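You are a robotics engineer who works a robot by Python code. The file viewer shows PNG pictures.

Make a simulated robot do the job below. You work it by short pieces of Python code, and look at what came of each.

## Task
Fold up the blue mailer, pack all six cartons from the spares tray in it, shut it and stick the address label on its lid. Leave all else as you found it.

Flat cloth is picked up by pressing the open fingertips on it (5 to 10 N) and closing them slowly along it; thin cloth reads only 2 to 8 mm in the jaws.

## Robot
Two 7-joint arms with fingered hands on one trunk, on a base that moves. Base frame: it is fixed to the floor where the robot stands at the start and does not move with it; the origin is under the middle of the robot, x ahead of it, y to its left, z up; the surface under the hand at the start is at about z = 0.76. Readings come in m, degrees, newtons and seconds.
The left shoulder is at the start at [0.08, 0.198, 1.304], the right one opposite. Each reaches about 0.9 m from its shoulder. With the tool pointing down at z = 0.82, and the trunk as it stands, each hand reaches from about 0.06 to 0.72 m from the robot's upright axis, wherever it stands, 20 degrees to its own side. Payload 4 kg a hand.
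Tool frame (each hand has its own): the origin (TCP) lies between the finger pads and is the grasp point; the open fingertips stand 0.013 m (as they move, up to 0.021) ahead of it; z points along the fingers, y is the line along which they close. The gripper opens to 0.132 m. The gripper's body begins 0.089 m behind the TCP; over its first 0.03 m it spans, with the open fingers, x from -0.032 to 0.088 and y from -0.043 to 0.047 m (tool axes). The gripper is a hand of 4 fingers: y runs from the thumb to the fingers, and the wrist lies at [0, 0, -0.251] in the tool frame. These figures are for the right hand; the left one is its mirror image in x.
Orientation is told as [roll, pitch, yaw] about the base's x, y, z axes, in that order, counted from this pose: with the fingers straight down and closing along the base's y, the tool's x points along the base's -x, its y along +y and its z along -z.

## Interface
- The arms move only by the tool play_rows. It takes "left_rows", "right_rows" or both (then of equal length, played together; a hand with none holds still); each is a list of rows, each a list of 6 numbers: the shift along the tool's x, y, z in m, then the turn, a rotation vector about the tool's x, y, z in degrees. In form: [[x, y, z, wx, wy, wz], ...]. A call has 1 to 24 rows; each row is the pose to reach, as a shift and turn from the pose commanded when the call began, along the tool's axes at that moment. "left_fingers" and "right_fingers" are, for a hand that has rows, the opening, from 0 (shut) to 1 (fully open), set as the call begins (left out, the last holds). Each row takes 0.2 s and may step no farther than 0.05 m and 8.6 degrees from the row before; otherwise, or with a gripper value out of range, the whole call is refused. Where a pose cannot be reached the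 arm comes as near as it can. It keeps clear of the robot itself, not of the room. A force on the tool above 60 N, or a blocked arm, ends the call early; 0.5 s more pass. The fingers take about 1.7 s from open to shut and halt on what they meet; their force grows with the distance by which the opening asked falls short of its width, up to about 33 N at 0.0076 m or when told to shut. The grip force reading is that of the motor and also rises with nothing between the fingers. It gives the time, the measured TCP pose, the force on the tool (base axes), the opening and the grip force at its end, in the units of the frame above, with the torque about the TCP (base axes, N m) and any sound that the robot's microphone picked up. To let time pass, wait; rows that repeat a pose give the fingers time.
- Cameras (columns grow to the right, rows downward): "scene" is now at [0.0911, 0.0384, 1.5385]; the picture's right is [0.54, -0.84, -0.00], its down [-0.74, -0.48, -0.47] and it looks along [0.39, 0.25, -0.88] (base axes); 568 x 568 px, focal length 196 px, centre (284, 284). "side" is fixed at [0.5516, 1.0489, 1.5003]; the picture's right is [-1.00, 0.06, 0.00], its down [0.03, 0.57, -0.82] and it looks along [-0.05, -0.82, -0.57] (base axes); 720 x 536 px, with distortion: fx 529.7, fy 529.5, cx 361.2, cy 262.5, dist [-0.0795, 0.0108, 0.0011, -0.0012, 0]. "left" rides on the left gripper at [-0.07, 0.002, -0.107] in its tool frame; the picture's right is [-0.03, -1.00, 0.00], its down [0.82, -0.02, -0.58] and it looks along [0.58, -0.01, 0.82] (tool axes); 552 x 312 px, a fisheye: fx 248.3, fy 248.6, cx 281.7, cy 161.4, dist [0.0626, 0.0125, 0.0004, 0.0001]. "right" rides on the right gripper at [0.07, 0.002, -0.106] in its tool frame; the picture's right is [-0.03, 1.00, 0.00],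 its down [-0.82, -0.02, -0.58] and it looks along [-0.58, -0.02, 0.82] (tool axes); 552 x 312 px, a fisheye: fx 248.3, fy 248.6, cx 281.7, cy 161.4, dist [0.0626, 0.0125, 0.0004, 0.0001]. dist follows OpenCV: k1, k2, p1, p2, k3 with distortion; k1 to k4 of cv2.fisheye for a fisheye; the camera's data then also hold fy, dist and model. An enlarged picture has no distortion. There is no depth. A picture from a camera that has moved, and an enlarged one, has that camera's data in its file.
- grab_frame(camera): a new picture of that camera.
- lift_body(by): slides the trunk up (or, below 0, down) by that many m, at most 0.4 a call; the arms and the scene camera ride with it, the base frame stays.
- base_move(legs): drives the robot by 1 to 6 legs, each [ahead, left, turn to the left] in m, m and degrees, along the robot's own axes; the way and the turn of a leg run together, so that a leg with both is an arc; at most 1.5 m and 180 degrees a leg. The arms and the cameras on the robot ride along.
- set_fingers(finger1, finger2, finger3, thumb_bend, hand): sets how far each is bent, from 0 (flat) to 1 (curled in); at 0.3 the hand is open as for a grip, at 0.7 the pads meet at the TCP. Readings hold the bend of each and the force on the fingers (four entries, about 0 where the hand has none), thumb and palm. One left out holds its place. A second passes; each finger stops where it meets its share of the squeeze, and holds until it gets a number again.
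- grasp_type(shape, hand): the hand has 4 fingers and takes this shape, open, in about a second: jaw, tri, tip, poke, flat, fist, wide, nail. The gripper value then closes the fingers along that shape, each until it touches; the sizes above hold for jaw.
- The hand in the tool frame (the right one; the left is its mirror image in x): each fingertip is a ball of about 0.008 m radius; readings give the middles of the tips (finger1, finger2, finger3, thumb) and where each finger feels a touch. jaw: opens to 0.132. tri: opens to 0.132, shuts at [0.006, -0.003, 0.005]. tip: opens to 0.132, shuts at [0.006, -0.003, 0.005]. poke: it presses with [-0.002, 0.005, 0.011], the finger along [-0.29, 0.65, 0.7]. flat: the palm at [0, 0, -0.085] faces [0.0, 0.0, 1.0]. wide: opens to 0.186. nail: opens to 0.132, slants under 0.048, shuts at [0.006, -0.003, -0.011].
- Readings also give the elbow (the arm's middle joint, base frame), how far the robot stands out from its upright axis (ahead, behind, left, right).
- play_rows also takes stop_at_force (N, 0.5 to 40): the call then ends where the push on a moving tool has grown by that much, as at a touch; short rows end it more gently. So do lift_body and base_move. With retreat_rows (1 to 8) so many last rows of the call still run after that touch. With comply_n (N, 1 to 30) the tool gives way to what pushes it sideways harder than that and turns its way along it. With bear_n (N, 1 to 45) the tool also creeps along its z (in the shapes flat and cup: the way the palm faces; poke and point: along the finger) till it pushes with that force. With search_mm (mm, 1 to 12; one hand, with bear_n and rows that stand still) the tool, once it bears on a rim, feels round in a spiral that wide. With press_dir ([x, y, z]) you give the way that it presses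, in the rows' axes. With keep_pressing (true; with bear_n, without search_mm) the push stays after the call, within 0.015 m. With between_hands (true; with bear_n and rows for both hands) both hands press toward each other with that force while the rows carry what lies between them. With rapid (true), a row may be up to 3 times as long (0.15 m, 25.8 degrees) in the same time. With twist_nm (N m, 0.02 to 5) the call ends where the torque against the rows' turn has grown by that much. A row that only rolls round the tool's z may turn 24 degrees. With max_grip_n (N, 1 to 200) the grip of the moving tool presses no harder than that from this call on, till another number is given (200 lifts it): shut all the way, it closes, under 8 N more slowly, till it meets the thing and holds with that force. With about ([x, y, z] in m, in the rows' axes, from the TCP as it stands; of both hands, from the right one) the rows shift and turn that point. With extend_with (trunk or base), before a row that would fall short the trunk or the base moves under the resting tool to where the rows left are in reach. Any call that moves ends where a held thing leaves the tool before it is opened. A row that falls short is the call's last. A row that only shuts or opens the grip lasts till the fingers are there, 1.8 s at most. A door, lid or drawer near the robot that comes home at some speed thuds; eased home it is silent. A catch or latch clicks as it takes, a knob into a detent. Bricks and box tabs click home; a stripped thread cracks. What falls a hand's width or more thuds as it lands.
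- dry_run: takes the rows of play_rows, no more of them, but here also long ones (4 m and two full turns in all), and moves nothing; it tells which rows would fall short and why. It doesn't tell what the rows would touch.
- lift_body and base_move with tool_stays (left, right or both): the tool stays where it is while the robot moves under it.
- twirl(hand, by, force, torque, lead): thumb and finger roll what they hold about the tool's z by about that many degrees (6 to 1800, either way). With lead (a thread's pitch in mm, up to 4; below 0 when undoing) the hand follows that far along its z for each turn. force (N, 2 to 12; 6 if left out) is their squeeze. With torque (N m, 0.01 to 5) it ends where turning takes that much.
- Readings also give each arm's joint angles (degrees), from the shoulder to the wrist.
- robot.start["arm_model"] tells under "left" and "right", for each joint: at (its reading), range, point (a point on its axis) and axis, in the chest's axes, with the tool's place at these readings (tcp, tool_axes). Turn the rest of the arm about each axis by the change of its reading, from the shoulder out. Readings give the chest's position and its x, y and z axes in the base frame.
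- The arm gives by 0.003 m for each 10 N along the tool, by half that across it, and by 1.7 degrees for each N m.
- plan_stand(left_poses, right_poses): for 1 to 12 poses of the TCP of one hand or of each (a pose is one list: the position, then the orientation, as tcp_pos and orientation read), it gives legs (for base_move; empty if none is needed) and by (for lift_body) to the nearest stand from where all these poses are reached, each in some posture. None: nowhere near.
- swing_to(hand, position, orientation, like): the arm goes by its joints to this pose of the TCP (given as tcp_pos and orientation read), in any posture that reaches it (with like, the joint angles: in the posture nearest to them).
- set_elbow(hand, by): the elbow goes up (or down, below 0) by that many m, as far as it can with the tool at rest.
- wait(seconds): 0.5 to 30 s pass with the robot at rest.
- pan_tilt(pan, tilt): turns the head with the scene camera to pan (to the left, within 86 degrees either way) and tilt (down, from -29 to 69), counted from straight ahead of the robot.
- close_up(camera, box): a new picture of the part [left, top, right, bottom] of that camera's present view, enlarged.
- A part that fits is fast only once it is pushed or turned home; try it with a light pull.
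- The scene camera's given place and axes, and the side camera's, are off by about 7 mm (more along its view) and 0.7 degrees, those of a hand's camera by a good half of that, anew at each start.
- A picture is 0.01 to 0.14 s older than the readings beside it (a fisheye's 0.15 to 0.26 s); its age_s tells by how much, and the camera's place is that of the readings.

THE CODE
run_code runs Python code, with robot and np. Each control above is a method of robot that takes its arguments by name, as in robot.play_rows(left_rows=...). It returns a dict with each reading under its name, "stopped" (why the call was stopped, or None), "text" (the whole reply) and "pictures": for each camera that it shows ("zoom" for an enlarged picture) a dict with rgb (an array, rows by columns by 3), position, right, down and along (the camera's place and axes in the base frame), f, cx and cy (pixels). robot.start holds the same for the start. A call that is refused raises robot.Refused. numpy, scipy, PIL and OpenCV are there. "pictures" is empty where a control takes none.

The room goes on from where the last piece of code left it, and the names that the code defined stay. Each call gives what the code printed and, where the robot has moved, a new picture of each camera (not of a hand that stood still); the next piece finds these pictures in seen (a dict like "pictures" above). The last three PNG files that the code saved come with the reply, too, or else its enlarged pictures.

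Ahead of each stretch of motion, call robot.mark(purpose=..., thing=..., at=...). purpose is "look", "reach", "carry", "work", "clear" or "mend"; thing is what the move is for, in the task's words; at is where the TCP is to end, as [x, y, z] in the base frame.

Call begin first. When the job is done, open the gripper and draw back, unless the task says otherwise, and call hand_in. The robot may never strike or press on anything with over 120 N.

Request:
begin()

```text
The code runs in /workdir/runs/start0.
time_s: 0.0
left_tcp_pos: [0.338, 0.4089, 0.9524]
left_orientation: [-0.1, 0.1, -0.1]
left_wrist_force: [0.4, 0.8, -0.2]
left_ft_torque: [0.03, -0.01, 0.0]
left_opening: 0.1318
left_grasp_force: 0.0
left_shape: jaw
left_bend: [0.3, 0.3, 0.3, 0.3]
left_finger forces: [0.1, 0.0, 0.1, 0.0, 0.1, 0.0]
left_fingertips: [[-0.0178, 0.074, 0.0048], [0.0189, 0.0734, 0.0055], [0.0179, -0.0738, 0.0046], [-0.0187, -0.0737, 0.0052]]
left_joint angles: [39.5, -39.8, 89.7, 68.1, 105.9, 163.9, 156.4]
left_elbow: [0.1118, 0.224, 1.095]
right_tcp_pos: [0.6346, -0.038, 0.9778]
right_orientation: [0.0, 0.0, -0.1]
right_wrist_force: [0.2, 0.3, 0.2]
right_ft_torque: [0.03, 0.04, 0.01]
right_opening: 0.132
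right_grasp_force: 0.0
right_shape: jaw
right_bend: [0.3, 0.3, 0.3, 0.3]
right_finger forces: [0.0, 0.0, 0.0, 0.0, 0.0, 0.0]
right_fingertips: [[0.0181, 0.0749, 0.0053], [-0.0177, 0.0744, 0.0044], [-0.0179, -0.0737, 0.0055], [0.0182, -0.0739, 0.0046]]
right_joint angles: [-16.1, 45.6, 14.3, 55.6, 114.1, 154.8, 40.2]
right_elbow: [0.3534, -0.1182, 1.1301]
trunk travel left (down, up): [-0.713, 0.127]
robot x, y, heading: [0.0009, 0.0013, 0.1]
stands out: [0.696, 0.275, 0.492, 0.281]
chest position: [0.003, 0.0016, 1.3032]
chest axes: [[1.0, 0.0, -0.0024], [0.0, 1.0, -0.0009], [0.0024, 0.0009, 1.0]]
head pan, tilt: [32.8, 61.8]
at 0 s; pictures: scene, right, left, side
```

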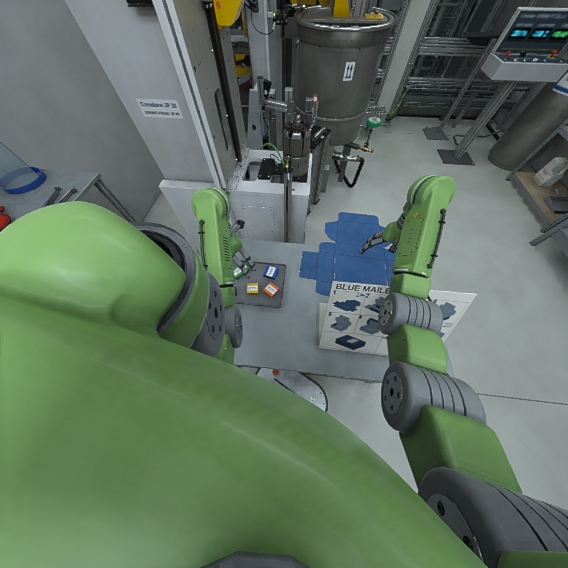

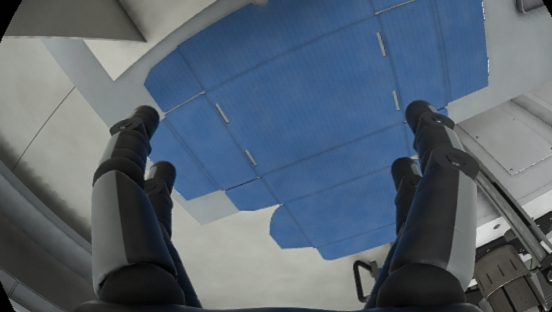

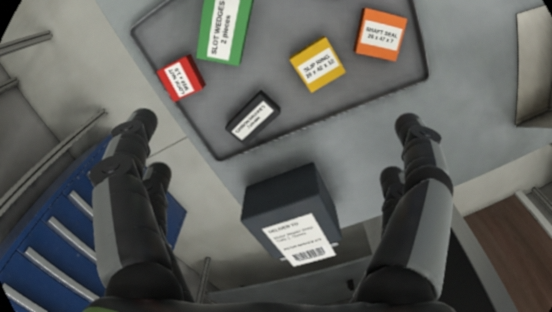

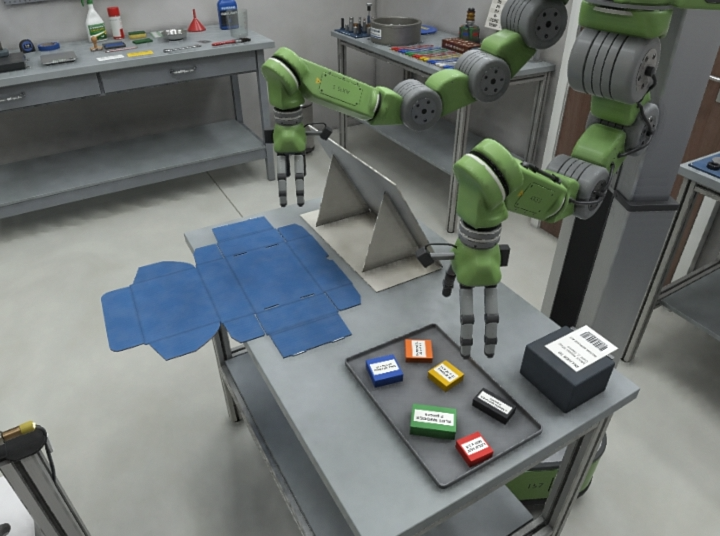

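```python
from PIL import Image
import cv2, json
def save(p,name):
    Image.fromarray(p['rgb']).save(name)
r=robot.close_up(camera='scene',box=[310,260,490,380])
save(r['pictures']['zoom'],'z1.png')
r=robot.close_up(camera='side',box=[80,190,400,380])
save(r['pictures']['zoom'],'z2.png')
r=robot.close_up(camera='side',box=[330,300,660,500])
save(r['pictures']['zoom'],'z3.png')
print(robot.start.keys())
print(robot.start['arm_model'])
for k,p in robot.start['pictures'].items():
    print(k,{a:b for a,b in p.items() if a!='rgb'})
```

```text
dict_keys(['stopped', 'text', 'time_s', 'left_tcp_pos', 'left_orientation', 'left_wrist_force', 'left_ft_torque', 'left_opening', 'left_grasp_force', 'left_shape', 'left_bend', 'left_finger forces', 'left_fingertips', 'left_joint angles', 'left_elbow', 'right_tcp_pos', 'right_orientation', 'right_wrist_force', 'right_ft_torque', 'right_opening', 'right_grasp_force', 'right_shape', 'right_bend', 'right_finger forces', 'right_fingertips', 'right_joint angles', 'right_elbow', 'trunk travel left (down, up)', 'robot x, y, heading', 'stands out', 'chest position', 'chest axes', 'head pan, tilt', 'pictures', 'arm_model'])
{'left': {'at': [39.49, -39.78, 89.73, 68.12, 105.86, 163.86, 156.37], 'range': [[-107.0, 107.0], [-66.0, 124.0], [-26.0, 95.0], [2.0, 147.0], [-164.0, 164.0], [-164.0, 164.0], [-172.0, 172.0]], 'point': [[0.0767, 0.1963, 0.1005], [0.0769, 0.1964, 0.0005], [-0.0057, 0.1282, -0.1288], [0.1116, 0.2247, -0.2089], [0.1912, 0.2903, -0.1945], [0.3322, 0.4066, -0.0964], [0.3324, 0.4066, -0.1664]], 'axis': [[-0.0024, -0.0009, 1.0], [0.6359, -0.7718, 0.0008], [0.6359, -0.7718, 0.0008], [0.6359, -0.7718, 0.0008], [-0.6798, -0.5606, -0.4728], [-0.7948, -0.3477, 0.4973], [-0.0032, -0.0009, 1.0]], 'slides': [False, False, False, False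, False, False, False], 'tcp': [0.333, 0.4068, -0.3478], 'tool_axes': [[-1.0, -0.0002, -0.0032], [-0.0002, 1.0, 0.0008], [0.0032, 0.0009, -1.0]]}, 'right': {'at': [-16.06, 45.57, 14.32, 55.56, 114.08, 154.78, 40.16], 'range': [[-107.0, 107.0], [-66.0, 124.0], [-26.0, 95.0], [2.0, 147.0], [-164.0, 164.0], [-164.0, 164.0], [-172.0, 172.0]], 'point': [[0.0767, -0.1988, 0.1002], [0.0769, -0.1987, 0.0001], [0.1925, -0.1654, -0.1171], [0.3496, -0.1202, -0.1698], [0.4491, -0.0915, -0.1601], [0.629, -0.0397, -0.0705], [0.6292, -0.0397, -0.1405]], 'axis': [[0.0024, 0.0009, -1.0], [0.2767, -0.961, -0.0002], [0.2767, -0.961, -0.0002], [0.2767, -0.961, -0.0002], [0.8667, 0.2494, 0.432], [0.6639, 0.5589, -0.4969], [0.004, 0.0012, -1.0]], 'slides': [False, False, False, False, False, False, False], 'tcp': [0.63, -0.0394, -0.3218], 'tool_axes': [[-1.0, 0.0002, -0.004], [0.0002, 1.0, 0.0012], [0.004, 0.0012, -1.0]]}}
scene {'position': array([0.0911, 0.0384, 1.5385]), 'right': array([ 5.413e-01, -8.409e-01, -5.000e-04]), 'down': array([-0.7424, -0.4776, -0.4699]), 'along': array([ 0.3948,  0.2547, -0.8827]), 'f': 196.0, 'cx': 284.0, 'cy': 284.0, 'age_s': 0.026}
right {'position': array([ 0.5648, -0.0353,  1.0867]), 'right': array([ 0.0254,  0.9997, -0.0011]), 'down': array([ 0.8173, -0.0201,  0.5759]), 'along': array([ 0.5757, -0.0155, -0.8175]), 'f': 248.3, 'cx': 281.7, 'cy': 161.4, 'fy': 248.6, 'dist': array([0.0626, 0.0125, 0.0004, 0.0001]), 'model': 'fisheye', 'age_s': 0.186}
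left {'position': array([0.4061, 0.4106, 1.0592]), 'right': array([ 2.580e-02, -9.997e-01, -1.000e-04]), 'down': array([-0.8149, -0.0211,  0.5792]), 'along': array([-0.579 , -0.0149, -0.8151]), 'f': 248.3, 'cx': 281.7, 'cy': 161.4, 'fy': 248.6, 'dist': array([0.0626, 0.0125, 0.0004, 0.0001]), 'model': 'fisheye', 'age_s': 0.233}
side {'position': array([0.5516, 1.0489, 1.5003]), 'right': array([-0.9983,  0.0591,  0.    ]), 'down': array([ 0.0338,  0.5717, -0.8197]), 'along': array([-0.0484, -0.8183, -0.5727]), 'f': 529.7, 'cx': 361.2, 'cy': 262.5, 'fy': 529.5, 'dist': array([-0.0795,  0.0108,  0.0011, -0.0012,  0.    ]), 'model': 'radial', 'age_s': 0.081}
at 0 s; pictures: z1.png, z2.png, z3.png
```

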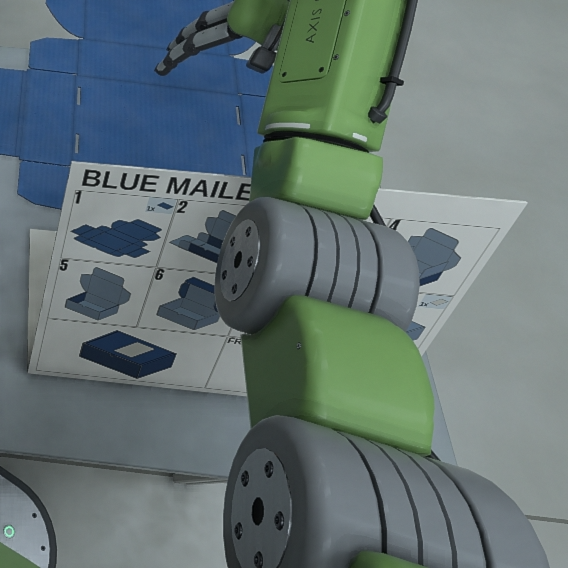

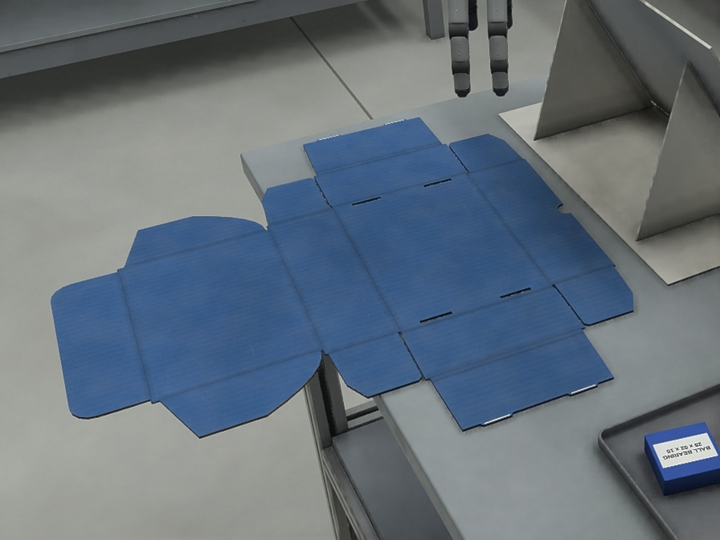

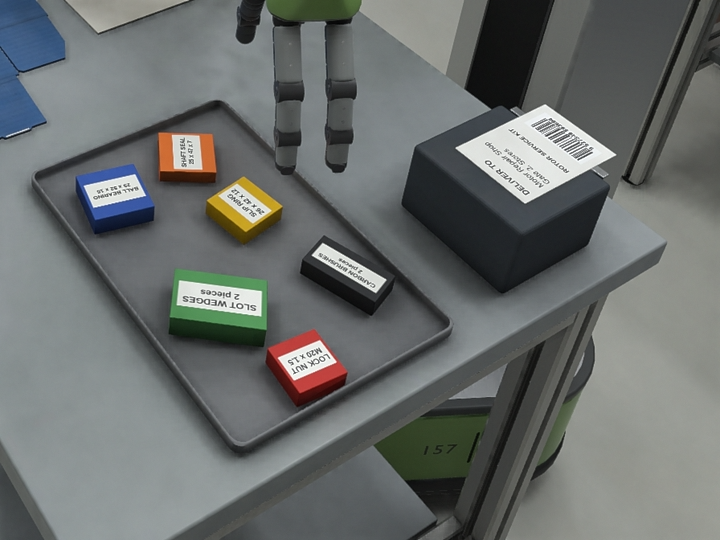

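```python
r=robot.close_up(camera='scene',box=[315,275,400,360])
save(r['pictures']['zoom'],'z1.png')
r=robot.close_up(camera='scene',box=[410,275,485,350])
save(r['pictures']['zoom'],'z2.png')
r=robot.close_up(camera='scene',box=[290,195,400,305])
save(r['pictures']['zoom'],'z3.png')
```

```text
at 0 s; pictures: z1.png, z2.png, z3.png
```

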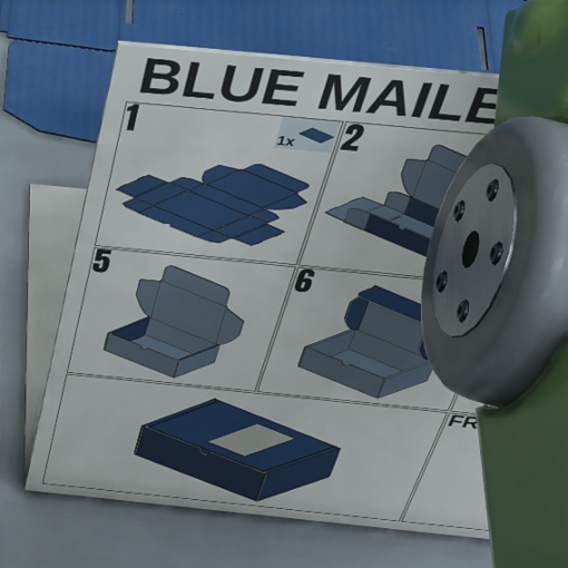

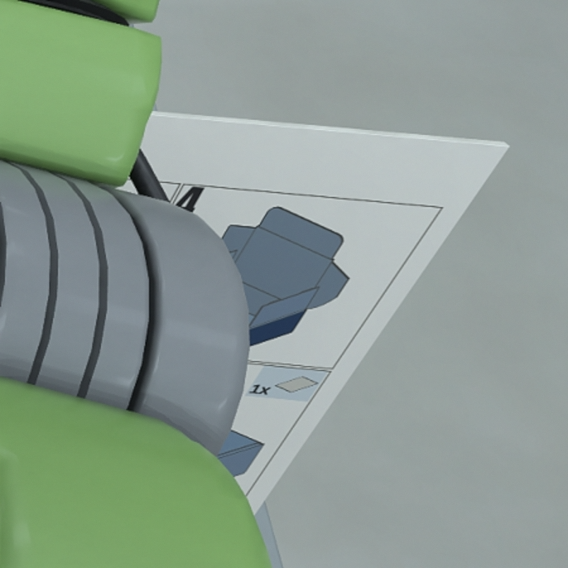

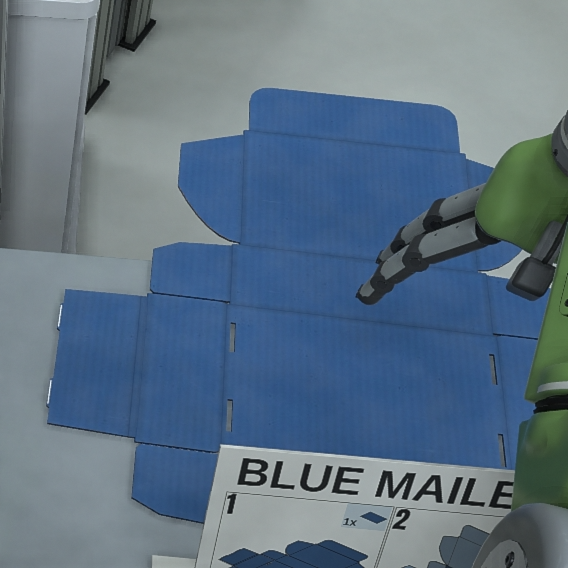

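```python
from scipy.spatial.transform import Rotation as Rot
def camR(p): return np.array([p['right'],p['down'],p['along']],float)
def proj(p,P):
    P=np.atleast_2d(np.array(P,float)); X=(P-np.array(p['position']))@camR(p).T
    x=X[:,0]/X[:,2]; y=X[:,1]/X[:,2]
    m=p.get('model'); fx=p['f']; fy=p.get('fy',fx)
    if m=='fisheye':
        r=np.hypot(X[:,0],X[:,1]); th=np.arctan2(r,X[:,2]); k=p['dist']
        td=th*(1+k[0]*th**2+k[1]*th**4+k[2]*th**6+k[3]*th**8)
        x=X[:,0]/np.maximum(r,1e-9)*td; y=X[:,1]/np.maximum(r,1e-9)*td
    elif m=='radial':
        k1,k2,p1,p2,k3=p['dist']; r2=x*x+y*y; d=1+k1*r2+k2*r2*r2+k3*r2**3
        x,y=x*d+2*p1*x*y+p2*(r2+2*x*x), y*d+p1*(r2+2*y*y)+2*p2*x*y
    return np.stack([x*fx+p['cx'],y*fy+p['cy']],1)
def ray(p,uv):
    uv=np.atleast_2d(np.array(uv,float)); fx=p['f']; fy=p.get('fy',fx)
    K=np.array([[fx,0,p['cx']],[0,fy,p['cy']],[0,0,1.]]); m=p.get('model')
    if m=='fisheye':
        x=(uv[:,0]-p['cx'])/fx; y=(uv[:,1]-p['cy'])/fy; td=np.hypot(x,y); th=td.copy(); k=p['dist']
        for _ in range(20): th=td/(1+k[0]*th**2+k[1]*th**4+k[2]*th**6+k[3]*th**8)
        d=np.stack([x/np.maximum(td,1e-9)*np.sin(th),y/np.maximum(td,1e-9)*np.sin(th),np.cos(th)],1)
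    elif m=='radial':
        n=cv2.undistortPoints(uv.reshape(-1,1,2),K,np.array(p['dist'])).reshape(-1,2); d=np.c_[n,np.ones(len(n))]
    else:
        d=np.stack([(uv[:,0]-p['cx'])/fx,(uv[:,1]-p['cy'])/fy,np.ones(len(uv))],1)
    d=d@camR(p); return d/np.linalg.norm(d,axis=1,keepdims=True)
def onz(p,uv,z):
    d=ray(p,uv); o=np.array(p['position']); t=(z-o[2])/d[:,2]; return o+d*t[:,None]
def tri(*obs):
    A=np.zeros((3,3)); b=np.zeros(3); L=[]
    for p,uv in obs:
        d=ray(p,uv)[0]; o=np.array(p['position']); M=np.eye(3)-np.outer(d,d); A+=M; b+=M@o; L.append((M,o))
    X=np.linalg.solve(A,b); return X,[np.linalg.norm(M@(X-o)) for M,o in L]
def ortho(p,x0,x1,y0,y1,z,res=0.001,grid=0.05):
    # picture: up = +x, left = +y
    xs=np.arange(x1,x0,-res); ys=np.arange(y1,y0,-res)
    X,Y=np.meshgrid(xs,ys,indexing='ij'); P=np.stack([X.ravel(),Y.ravel(),np.full(X.size,z)],1)
    uv=proj(p,P).astype(np.float32)
    im=cv2.remap(p['rgb'],uv[:,0].reshape(X.shape),uv[:,1].reshape(X.shape),cv2.INTER_CUBIC)
    im=np.ascontiguousarray(im)
    if grid:
        for x in np.arange(np.ceil(x0/grid)*grid,x1,grid):
            v=int(round((x1-x)/res)); cv2.line(im,(0,v),(8,v),(255,255,0),1); cv2.putText(im,'%.2f'%x,(10,v+4),0,0.35,(255,255,0),1)
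            for y in np.arange(np.ceil(y0/grid)*grid,y1,grid):
                u=int(round((y1-y)/res)); cv2.drawMarker(im,(u,v),(255,60,60),0,5,1)
        for y in np.arange(np.ceil(y0/grid)*grid,y1,grid):
            u=int(round((y1-y)/res)); cv2.putText(im,'%.2f'%y,(u-14,12),0,0.35,(255,255,0),1)
    return im
S0=robot.start['pictures']
zs=robot.close_up(camera='side',box=[80,190,400,380])['pictures']['zoom']
zc=robot.close_up(camera='scene',box=[290,195,400,305])['pictures']['zoom']
print({a:b for a,b in zs.items() if a!='rgb'},zs['rgb'].shape)
Image.fromarray(ortho(zs,0.3,1.05,-0.4,0.35,0.763)).save('z1.png')
Image.fromarray(ortho(zc,0.3,1.05,-0.4,0.35,0.763)).save('z2.png')
Image.fromarray(ortho(S0['right'],0.3,1.05,-0.4,0.35,0.763)).save('z3.png')
```

```text
{'position': array([0.5516, 1.0489, 1.5003]), 'right': array([-0.9983,  0.0591,  0.    ]), 'down': array([ 0.0338,  0.5717, -0.8197]), 'along': array([-0.0484, -0.8183, -0.5727]), 'f': 1166.4, 'cx': 634.2, 'cy': 219.4, 'age_s': 0.081} (540, 720, 3)
at 0 s; pictures: z1.png, z2.png, z3.png
```

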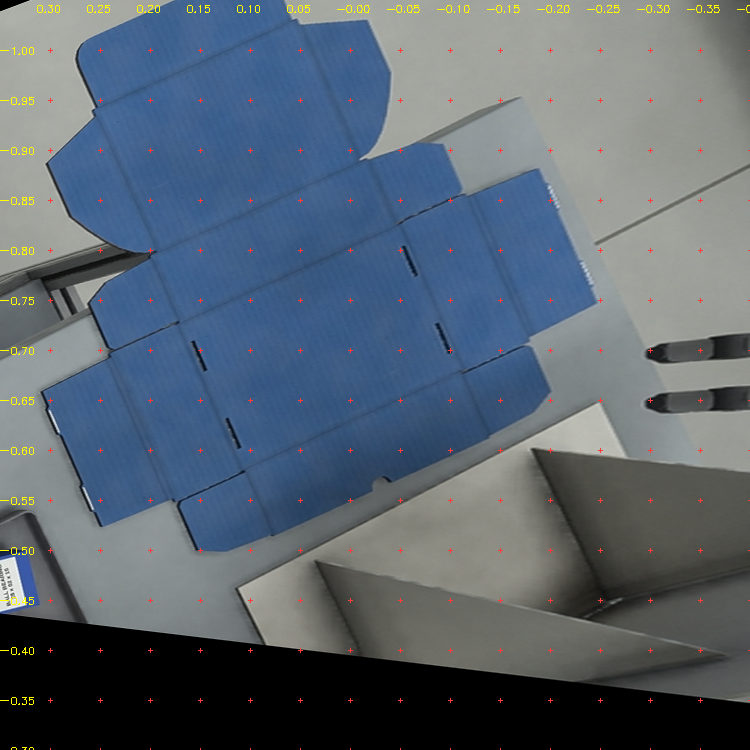

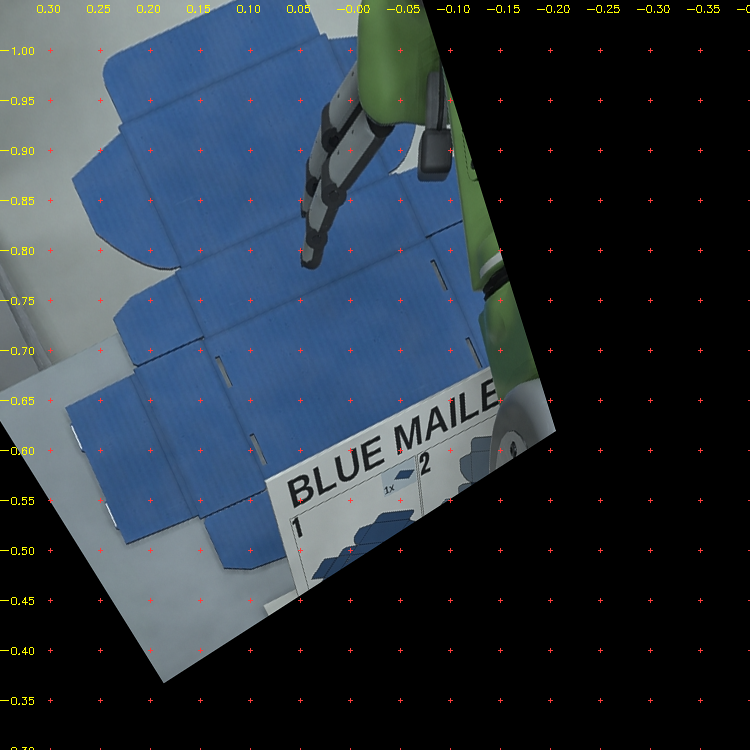

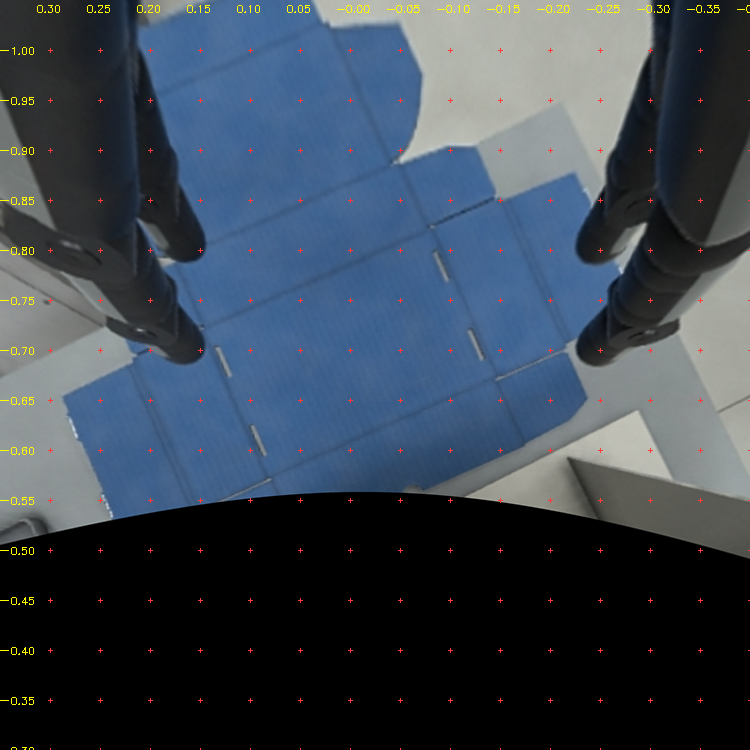

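```python
Image.fromarray(ortho(S0['side'],-0.1,1.15,-0.6,0.8,0.76,res=0.0015,grid=0.1)).save('z1.png')
Image.fromarray(ortho(S0['scene'],-0.1,1.15,-0.6,0.8,0.76,res=0.0015,grid=0.1)).save('z2.png')
r=robot.close_up(camera='side',box=[250,100,530,310]); zk=r['pictures']['zoom']
save(zk,'z3.png')
```

```text
at 0 s; pictures: z1.png, z2.png, z3.png
```

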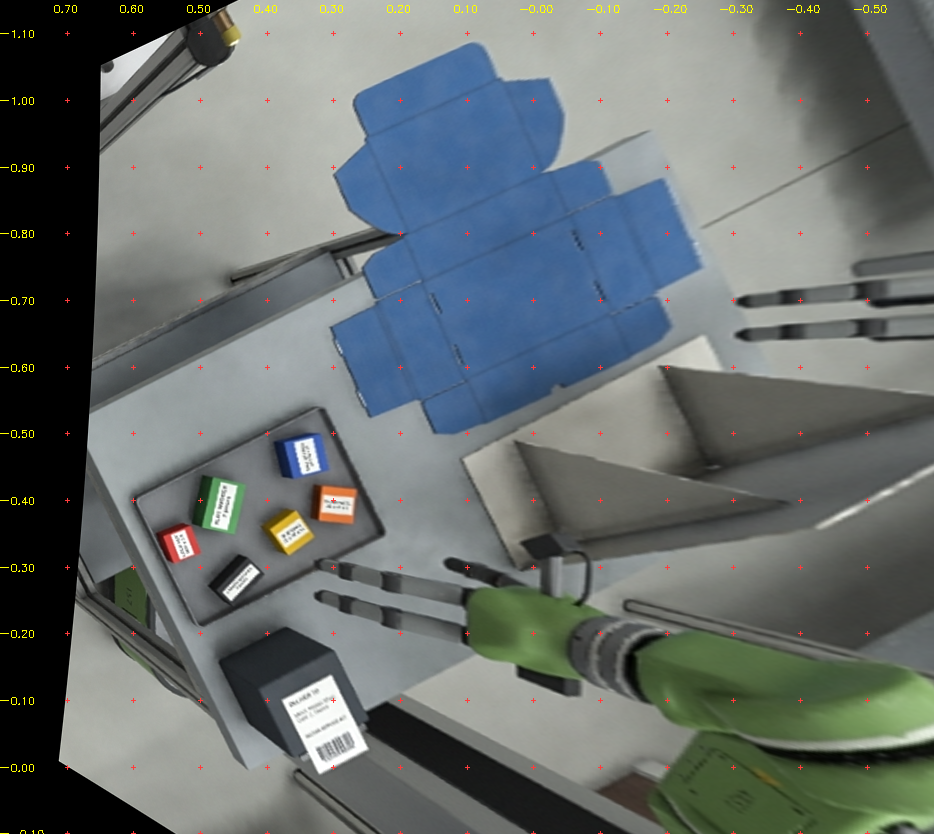

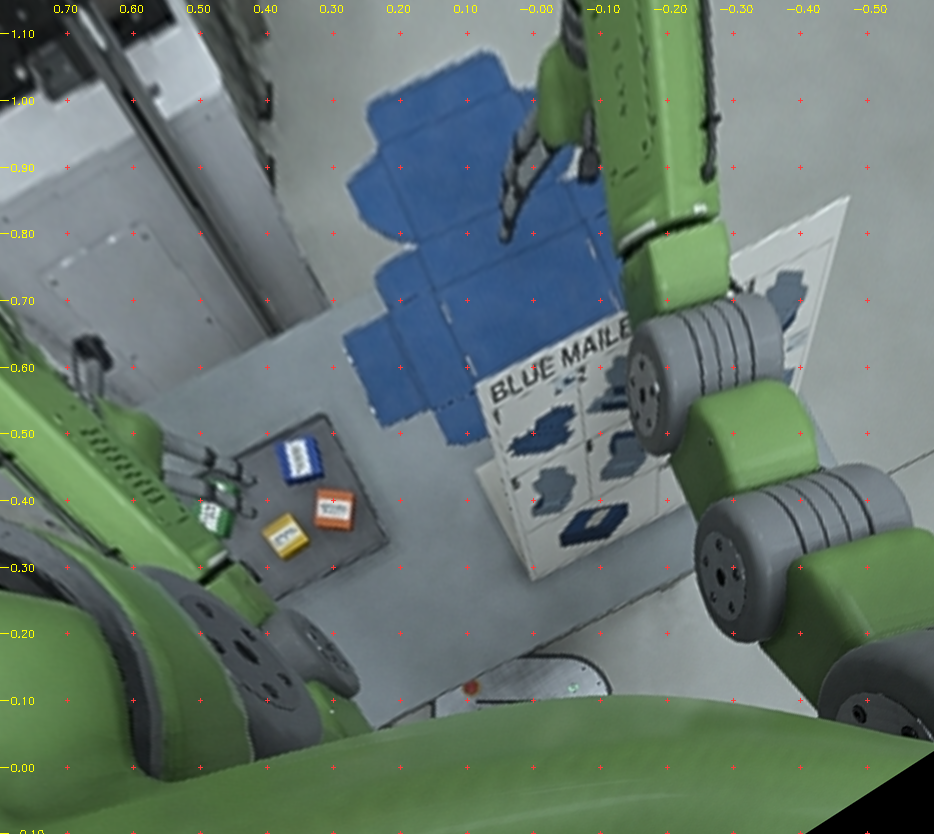

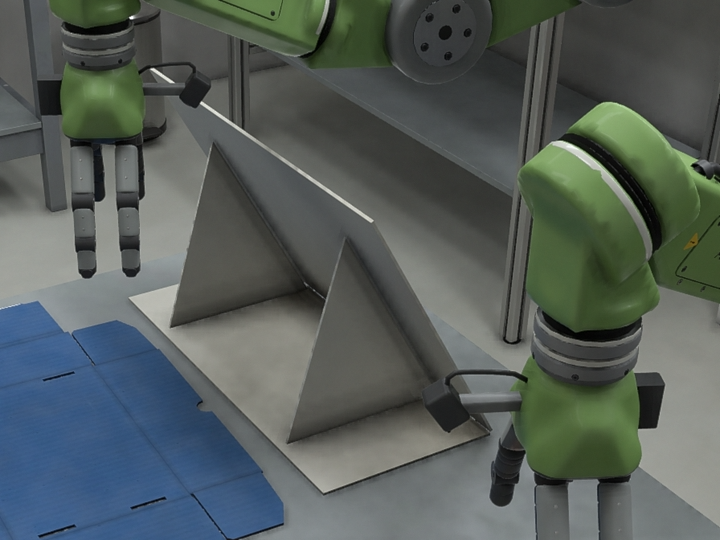

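```python
za=robot.close_up(camera='side',box=[245,275,365,365])['pictures']['zoom']; save(za,'z1.png')
zb=robot.close_up(camera='side',box=[180,205,300,295])['pictures']['zoom']; save(zb,'z2.png')
zd=robot.close_up(camera='side',box=[145,280,265,370])['pictures']['zoom']; save(zd,'z3.png')
```

```text
at 0 s; pictures: z1.png, z2.png, z3.png
```

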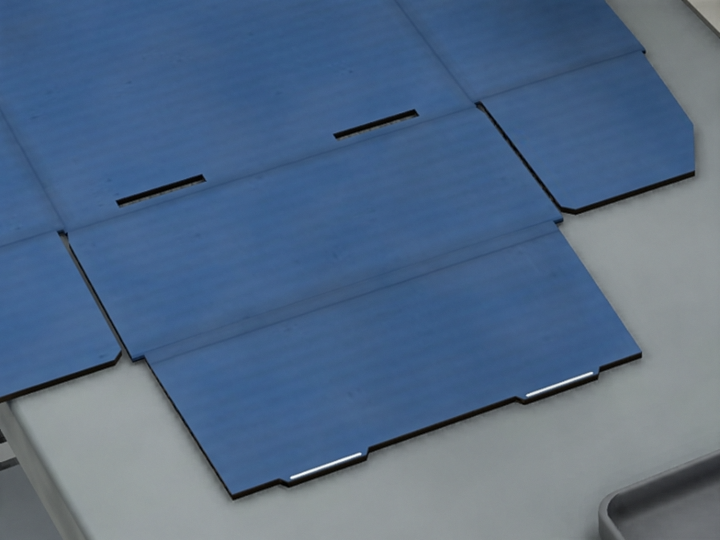

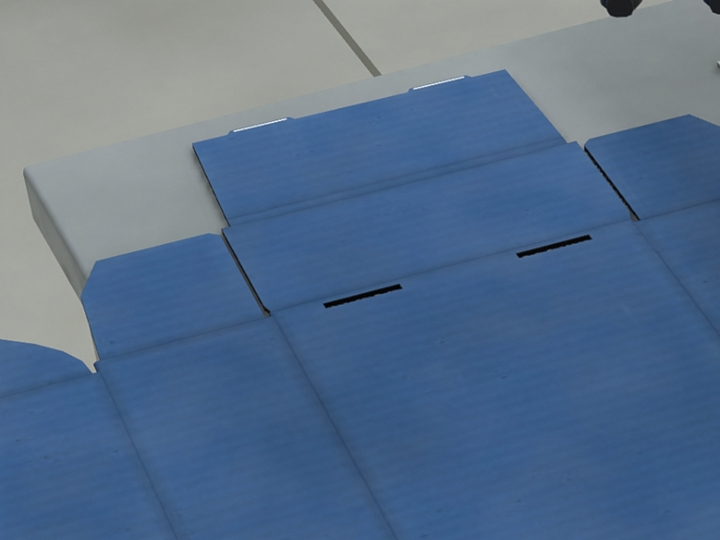

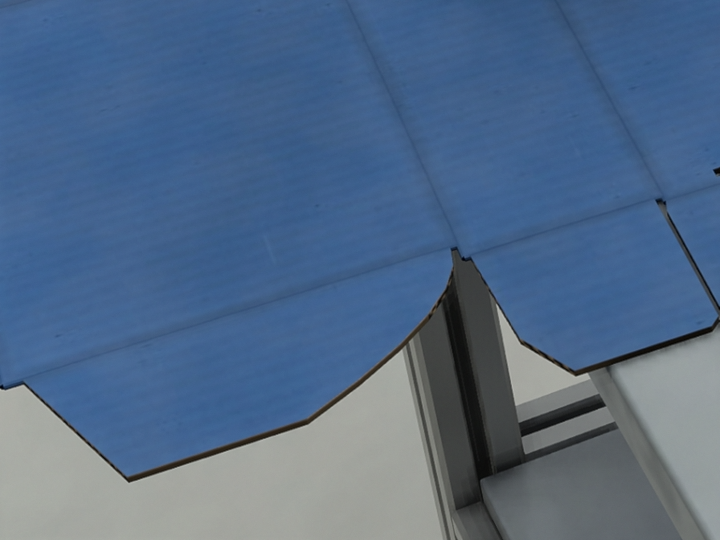

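```python
Image.fromarray(ortho(S0['side'],-1.2,2.2,-2.6,0.8,0.0,res=0.004,grid=0.2)).save('z1.png')
Image.fromarray(ortho(S0['scene'],-1.2,2.2,-2.2,1.2,0.0,res=0.004,grid=0.2)).save('z2.png')
ze=robot.close_up(camera='side',box=[420,200,720,536])['pictures']['zoom']; save(ze,'z3.png')
print(tri((zk,(373,221)),(zc,(221,445))))
print(tri((zk,(154,68)),(S0['scene'],(477,294))))
```

```text
(array([0.4204721 , 0.06960481, 1.00699709]), [np.float64(0.0014150208271981408), np.float64(0.0014150208271980214)])
(array([ 0.61005103, -0.31078114,  1.00360666]), [np.float64(0.00430127607778427), np.float64(0.004301276077784054)])
at 0 s; pictures: z1.png, z2.png, z3.png
```

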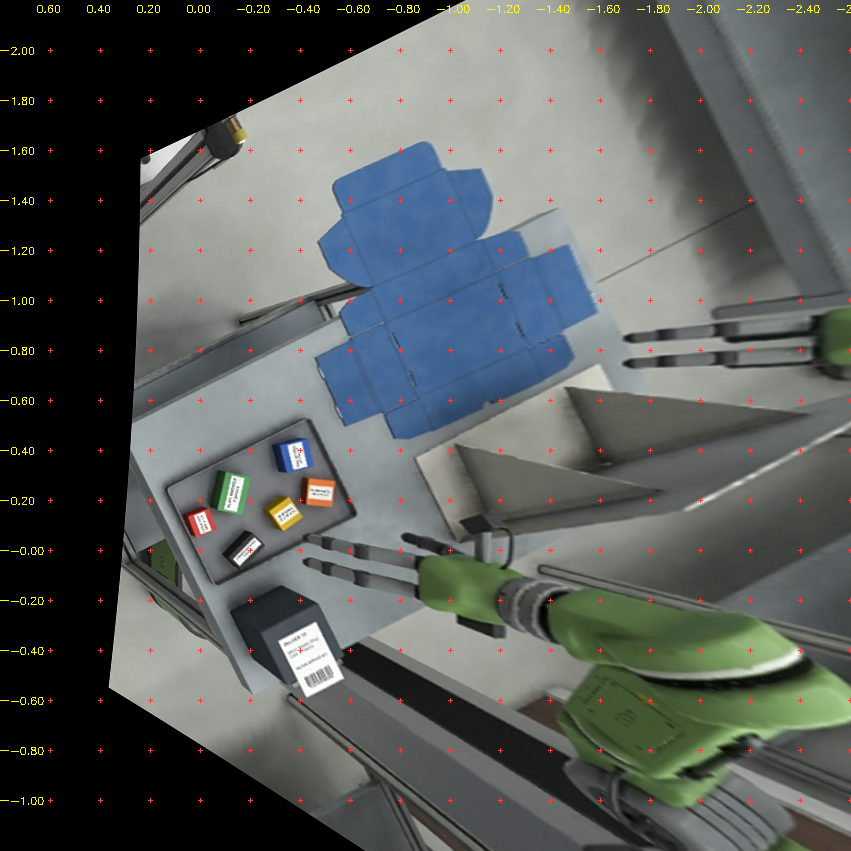

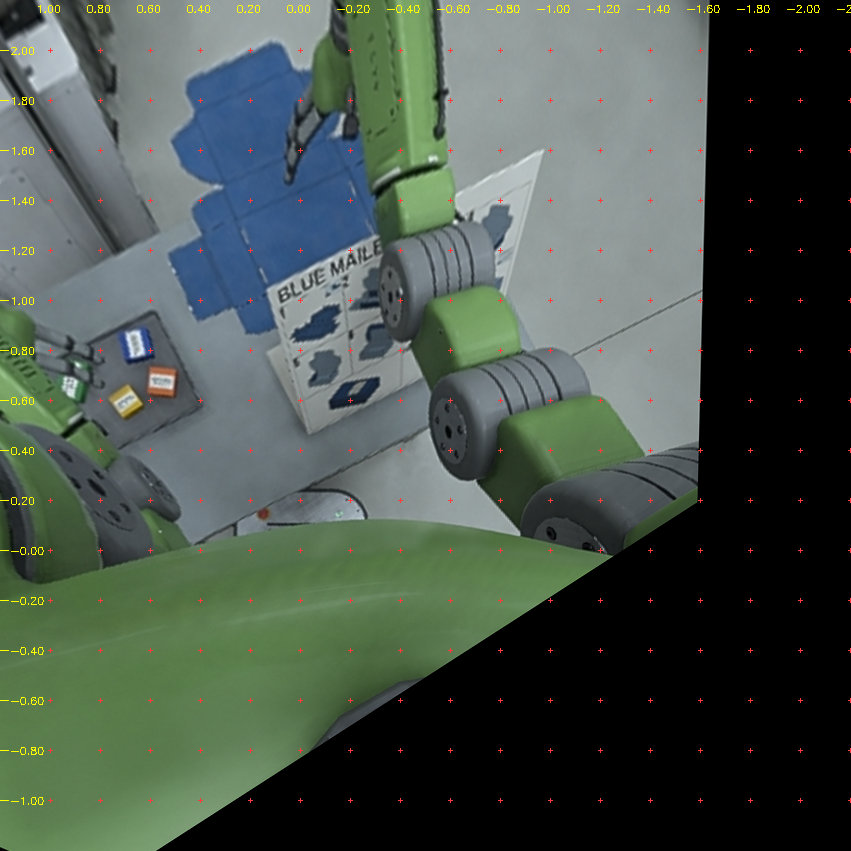

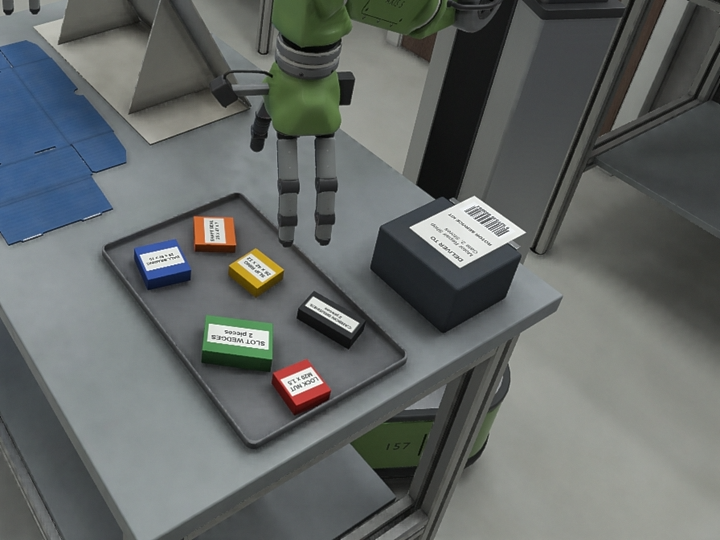

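```python
R0=np.diag([-1.,1,-1])
def o2R(o): return Rot.from_euler('xyz',o,degrees=True).as_matrix()@R0
def R2o(R): return Rot.from_matrix(R@R0.T).as_euler('xyz',degrees=True)
ST={'r':robot.start}
def upd(r):
    if 'left_tcp_pos' in r: ST['r']=r
    return r
def pose(h):
    r=ST['r']; return np.array(r[h+'_tcp_pos'],float), o2R(r[h+'_orientation'])
def brief(r=None,hands=('left','right')):
    r=r or ST['r']
    print('t',r['time_s'],'stopped:',r['stopped'],'| base',r.get('robot x, y, heading'),'chest z',r['chest position'][2])
    for h in hands:
        print(' ',h,r[h+'_tcp_pos'],r[h+'_orientation'],'F',r[h+'_wrist_force'],'open',r[h+'_opening'],'grip',r[h+'_grasp_force'],'ff',r[h+'_finger forces'],'elbow',r[h+'_elbow'],'q',r[h+'_joint angles'])
TA=np.radians(26.8); Nn=np.array([np.cos(TA),np.sin(TA),0]); Tt=np.array([-np.sin(TA),np.cos(TA),0]); Zz=np.array([0,0,1.])
def nt(P): P=np.array(P); return np.round(np.stack([P@Nn,P@Tt,P@Zz],-1),3)
sd=S0['side']
zt=robot.close_up(camera='side',box=[280,0,720,330])['pictures']['zoom']; save(zt,'z1.png')
for z in (0.75,0.9):
    print(z,nt(onz(sd,[(333,33),(430,72),(550,70)],z)))
print('floor',nt(onz(sd,[(452,232),(625,360),(270,178),(345,160)],0)))
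```

```text
0.75 [[-0.782 -2.697  0.75 ]
 [-0.764 -1.567  0.75 ]
 [-1.376 -1.301  0.75 ]]
0.9 [[-0.433 -2.021  0.9  ]
 [-0.418 -1.116  0.9  ]
 [-0.908 -0.904  0.9  ]]
floor [[-0.684 -1.171  0.   ]
 [-0.684 -0.053 -0.   ]
 [-0.085 -2.287  0.   ]
 [-0.637 -2.289  0.   ]]
at 0 s; pictures: z1.png
```

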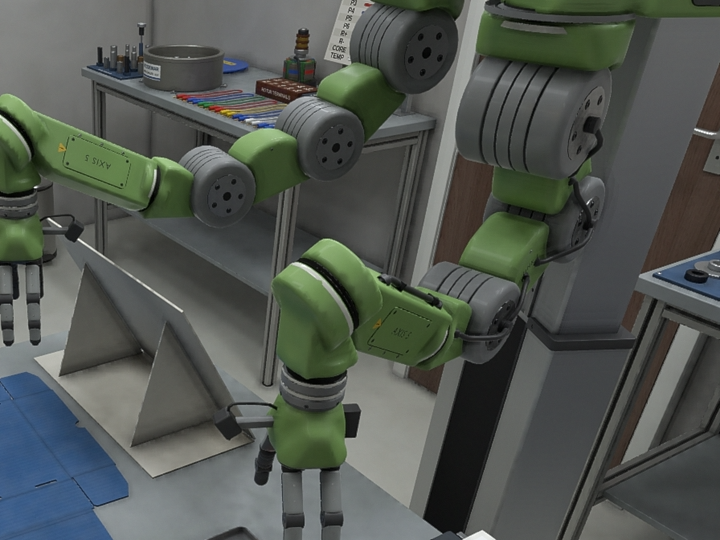

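```python
def leg_to(p0,p1):
    # p=(x,y,heading deg) -> constant-twist leg
    th=np.radians(p1[2]-p0[2]); h=np.radians(p0[2]); d=np.array(p1[:2])-np.array(p0[:2])
    d=np.array([[np.cos(h),np.sin(h)],[-np.sin(h),np.cos(h)]])@d
    if abs(th)<1e-4: return [float(d[0]),float(d[1]),0.0]
    V=np.array([[np.sin(th),-(1-np.cos(th))],[1-np.cos(th),np.sin(th)]])/th
    a=np.linalg.solve(V,d); return [float(a[0]),float(a[1]),float(np.degrees(th))]
def stand(n,t,hd): P=n*Nn+t*Tt; return (P[0],P[1],hd+26.8)
def bpose(): return tuple(ST['r']['robot x, y, heading'])
W1=stand(-0.2,-0.45,0)
robot.mark(purpose='reach',thing='blue mailer',at=[0.70,0.0,1.09])
upd(robot.lift_body(by=0.12)); brief()
upd(robot.pan_tilt(pan=0,tilt=58))
L=leg_to(bpose(),W1); print(L,W1)
upd(robot.base_move(legs=[L])); brief()
```

```text
t 2.0 stopped: None | base [0.0009, 0.0013, 0.1] chest z 1.4223
  left [0.3377, 0.4098, 1.073] [-0.1, 0.1, -0.1] F [-0.3, 0.7, 0.6] open 0.1318 grip 0.1 ff [0.0, 0.0, 0.0, 0.0, 0.1, 0.1] elbow [0.1135, 0.2266, 1.2157] q [39.5, -39.9, 90.3, 67.6, 105.8, 163.9, 156.2]
  right [0.6347, -0.0373, 1.0978] [-0.1, 0.1, -0.1] F [-0.4, 0.6, -0.1] open 0.132 grip 0.0 ff [0.1, 0.0, 0.1, 0.1, 0.0, 0.0] elbow [0.3504, -0.118, 1.2555] q [-16.1, 44.9, 16.2, 54.2, 114.3, 154.5, 40.5]
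[-0.09270528144252627, -0.4894918274183595, 26.7] (np.float64(0.02437772961981874), np.float64(-0.49183912644134264), 26.8)
t 6.9 stopped: None | base [0.0249, -0.4798, 27.1] chest z 1.4228
  left [0.1394, 0.0335, 1.0728] [0.0, 0.1, 27.2] F [-0.2, -0.6, -0.5] open 0.1318 grip 0.1 ff [0.0, 0.0, 0.1, 0.0, 0.1, 0.1] elbow [0.0221, -0.2258, 1.2124] q [39.5, -40.1, 90.7, 67.5, 105.6, 164.1, 156.2]
  right [0.6079, -0.2265, 1.0982] [0.0, 0.1, 27.2] F [0.4, 0.2, 0.5] open 0.132 grip 0.0 ff [0.0, 0.1, 0.1, 0.0, 0.0, 0.0] elbow [0.3952, -0.427, 1.2535] q [-16.1, 44.9, 16.4, 54.1, 114.1, 154.7, 40.3]
at 7 s; pictures: scene, right, left, side
```

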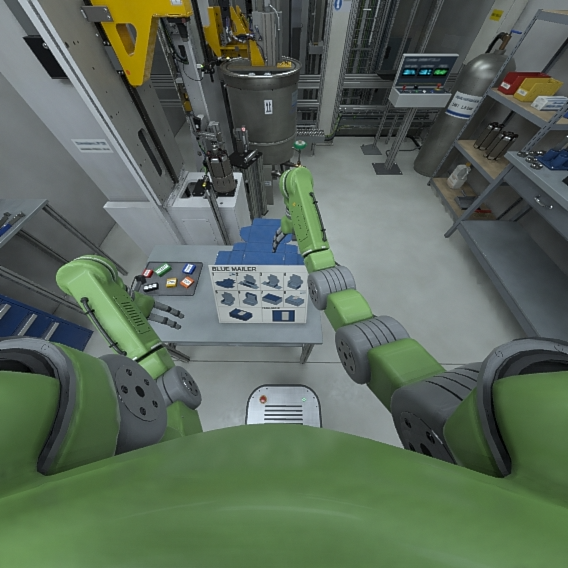

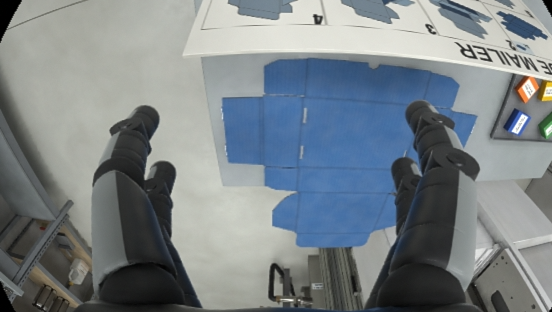

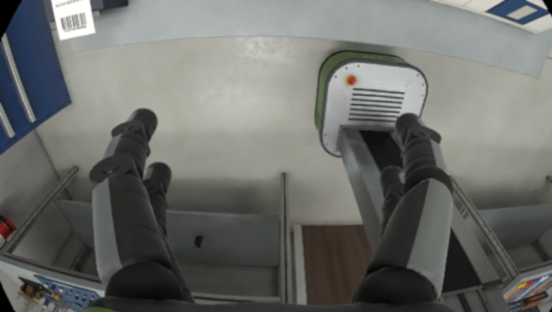

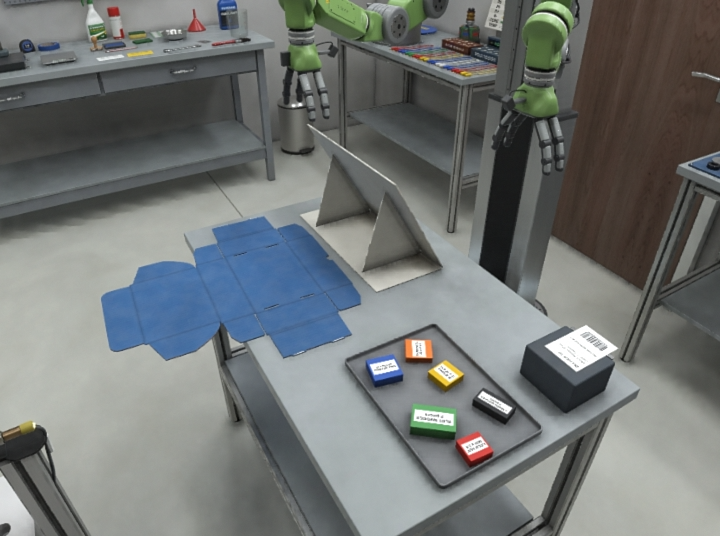

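```python
S1=dict(seen); RS1=ST['r']
def zoom(cam,box,name=None):
    p=robot.close_up(camera=cam,box=box)['pictures']['zoom']
    if name: save(p,name)
    return p
c1=zoom('scene',[206,245,310,349])
c2=zoom('scene',[208,264,262,324]); c3=zoom('scene',[254,264,308,324])
def up(p,k=2): return Image.fromarray(p['rgb']).resize((p['rgb'].shape[1]*k,p['rgb'].shape[0]*k),Image.LANCZOS)
up(c1).save('z1.png'); up(c2,3).save('z2.png'); up(c3,3).save('z3.png')
sideA=zoom('side',[260,40,380,130]); sideB=zoom('side',[470,90,590,180])
```

```text
at 7 s; pictures: z1.png, z2.png, z3.png
```

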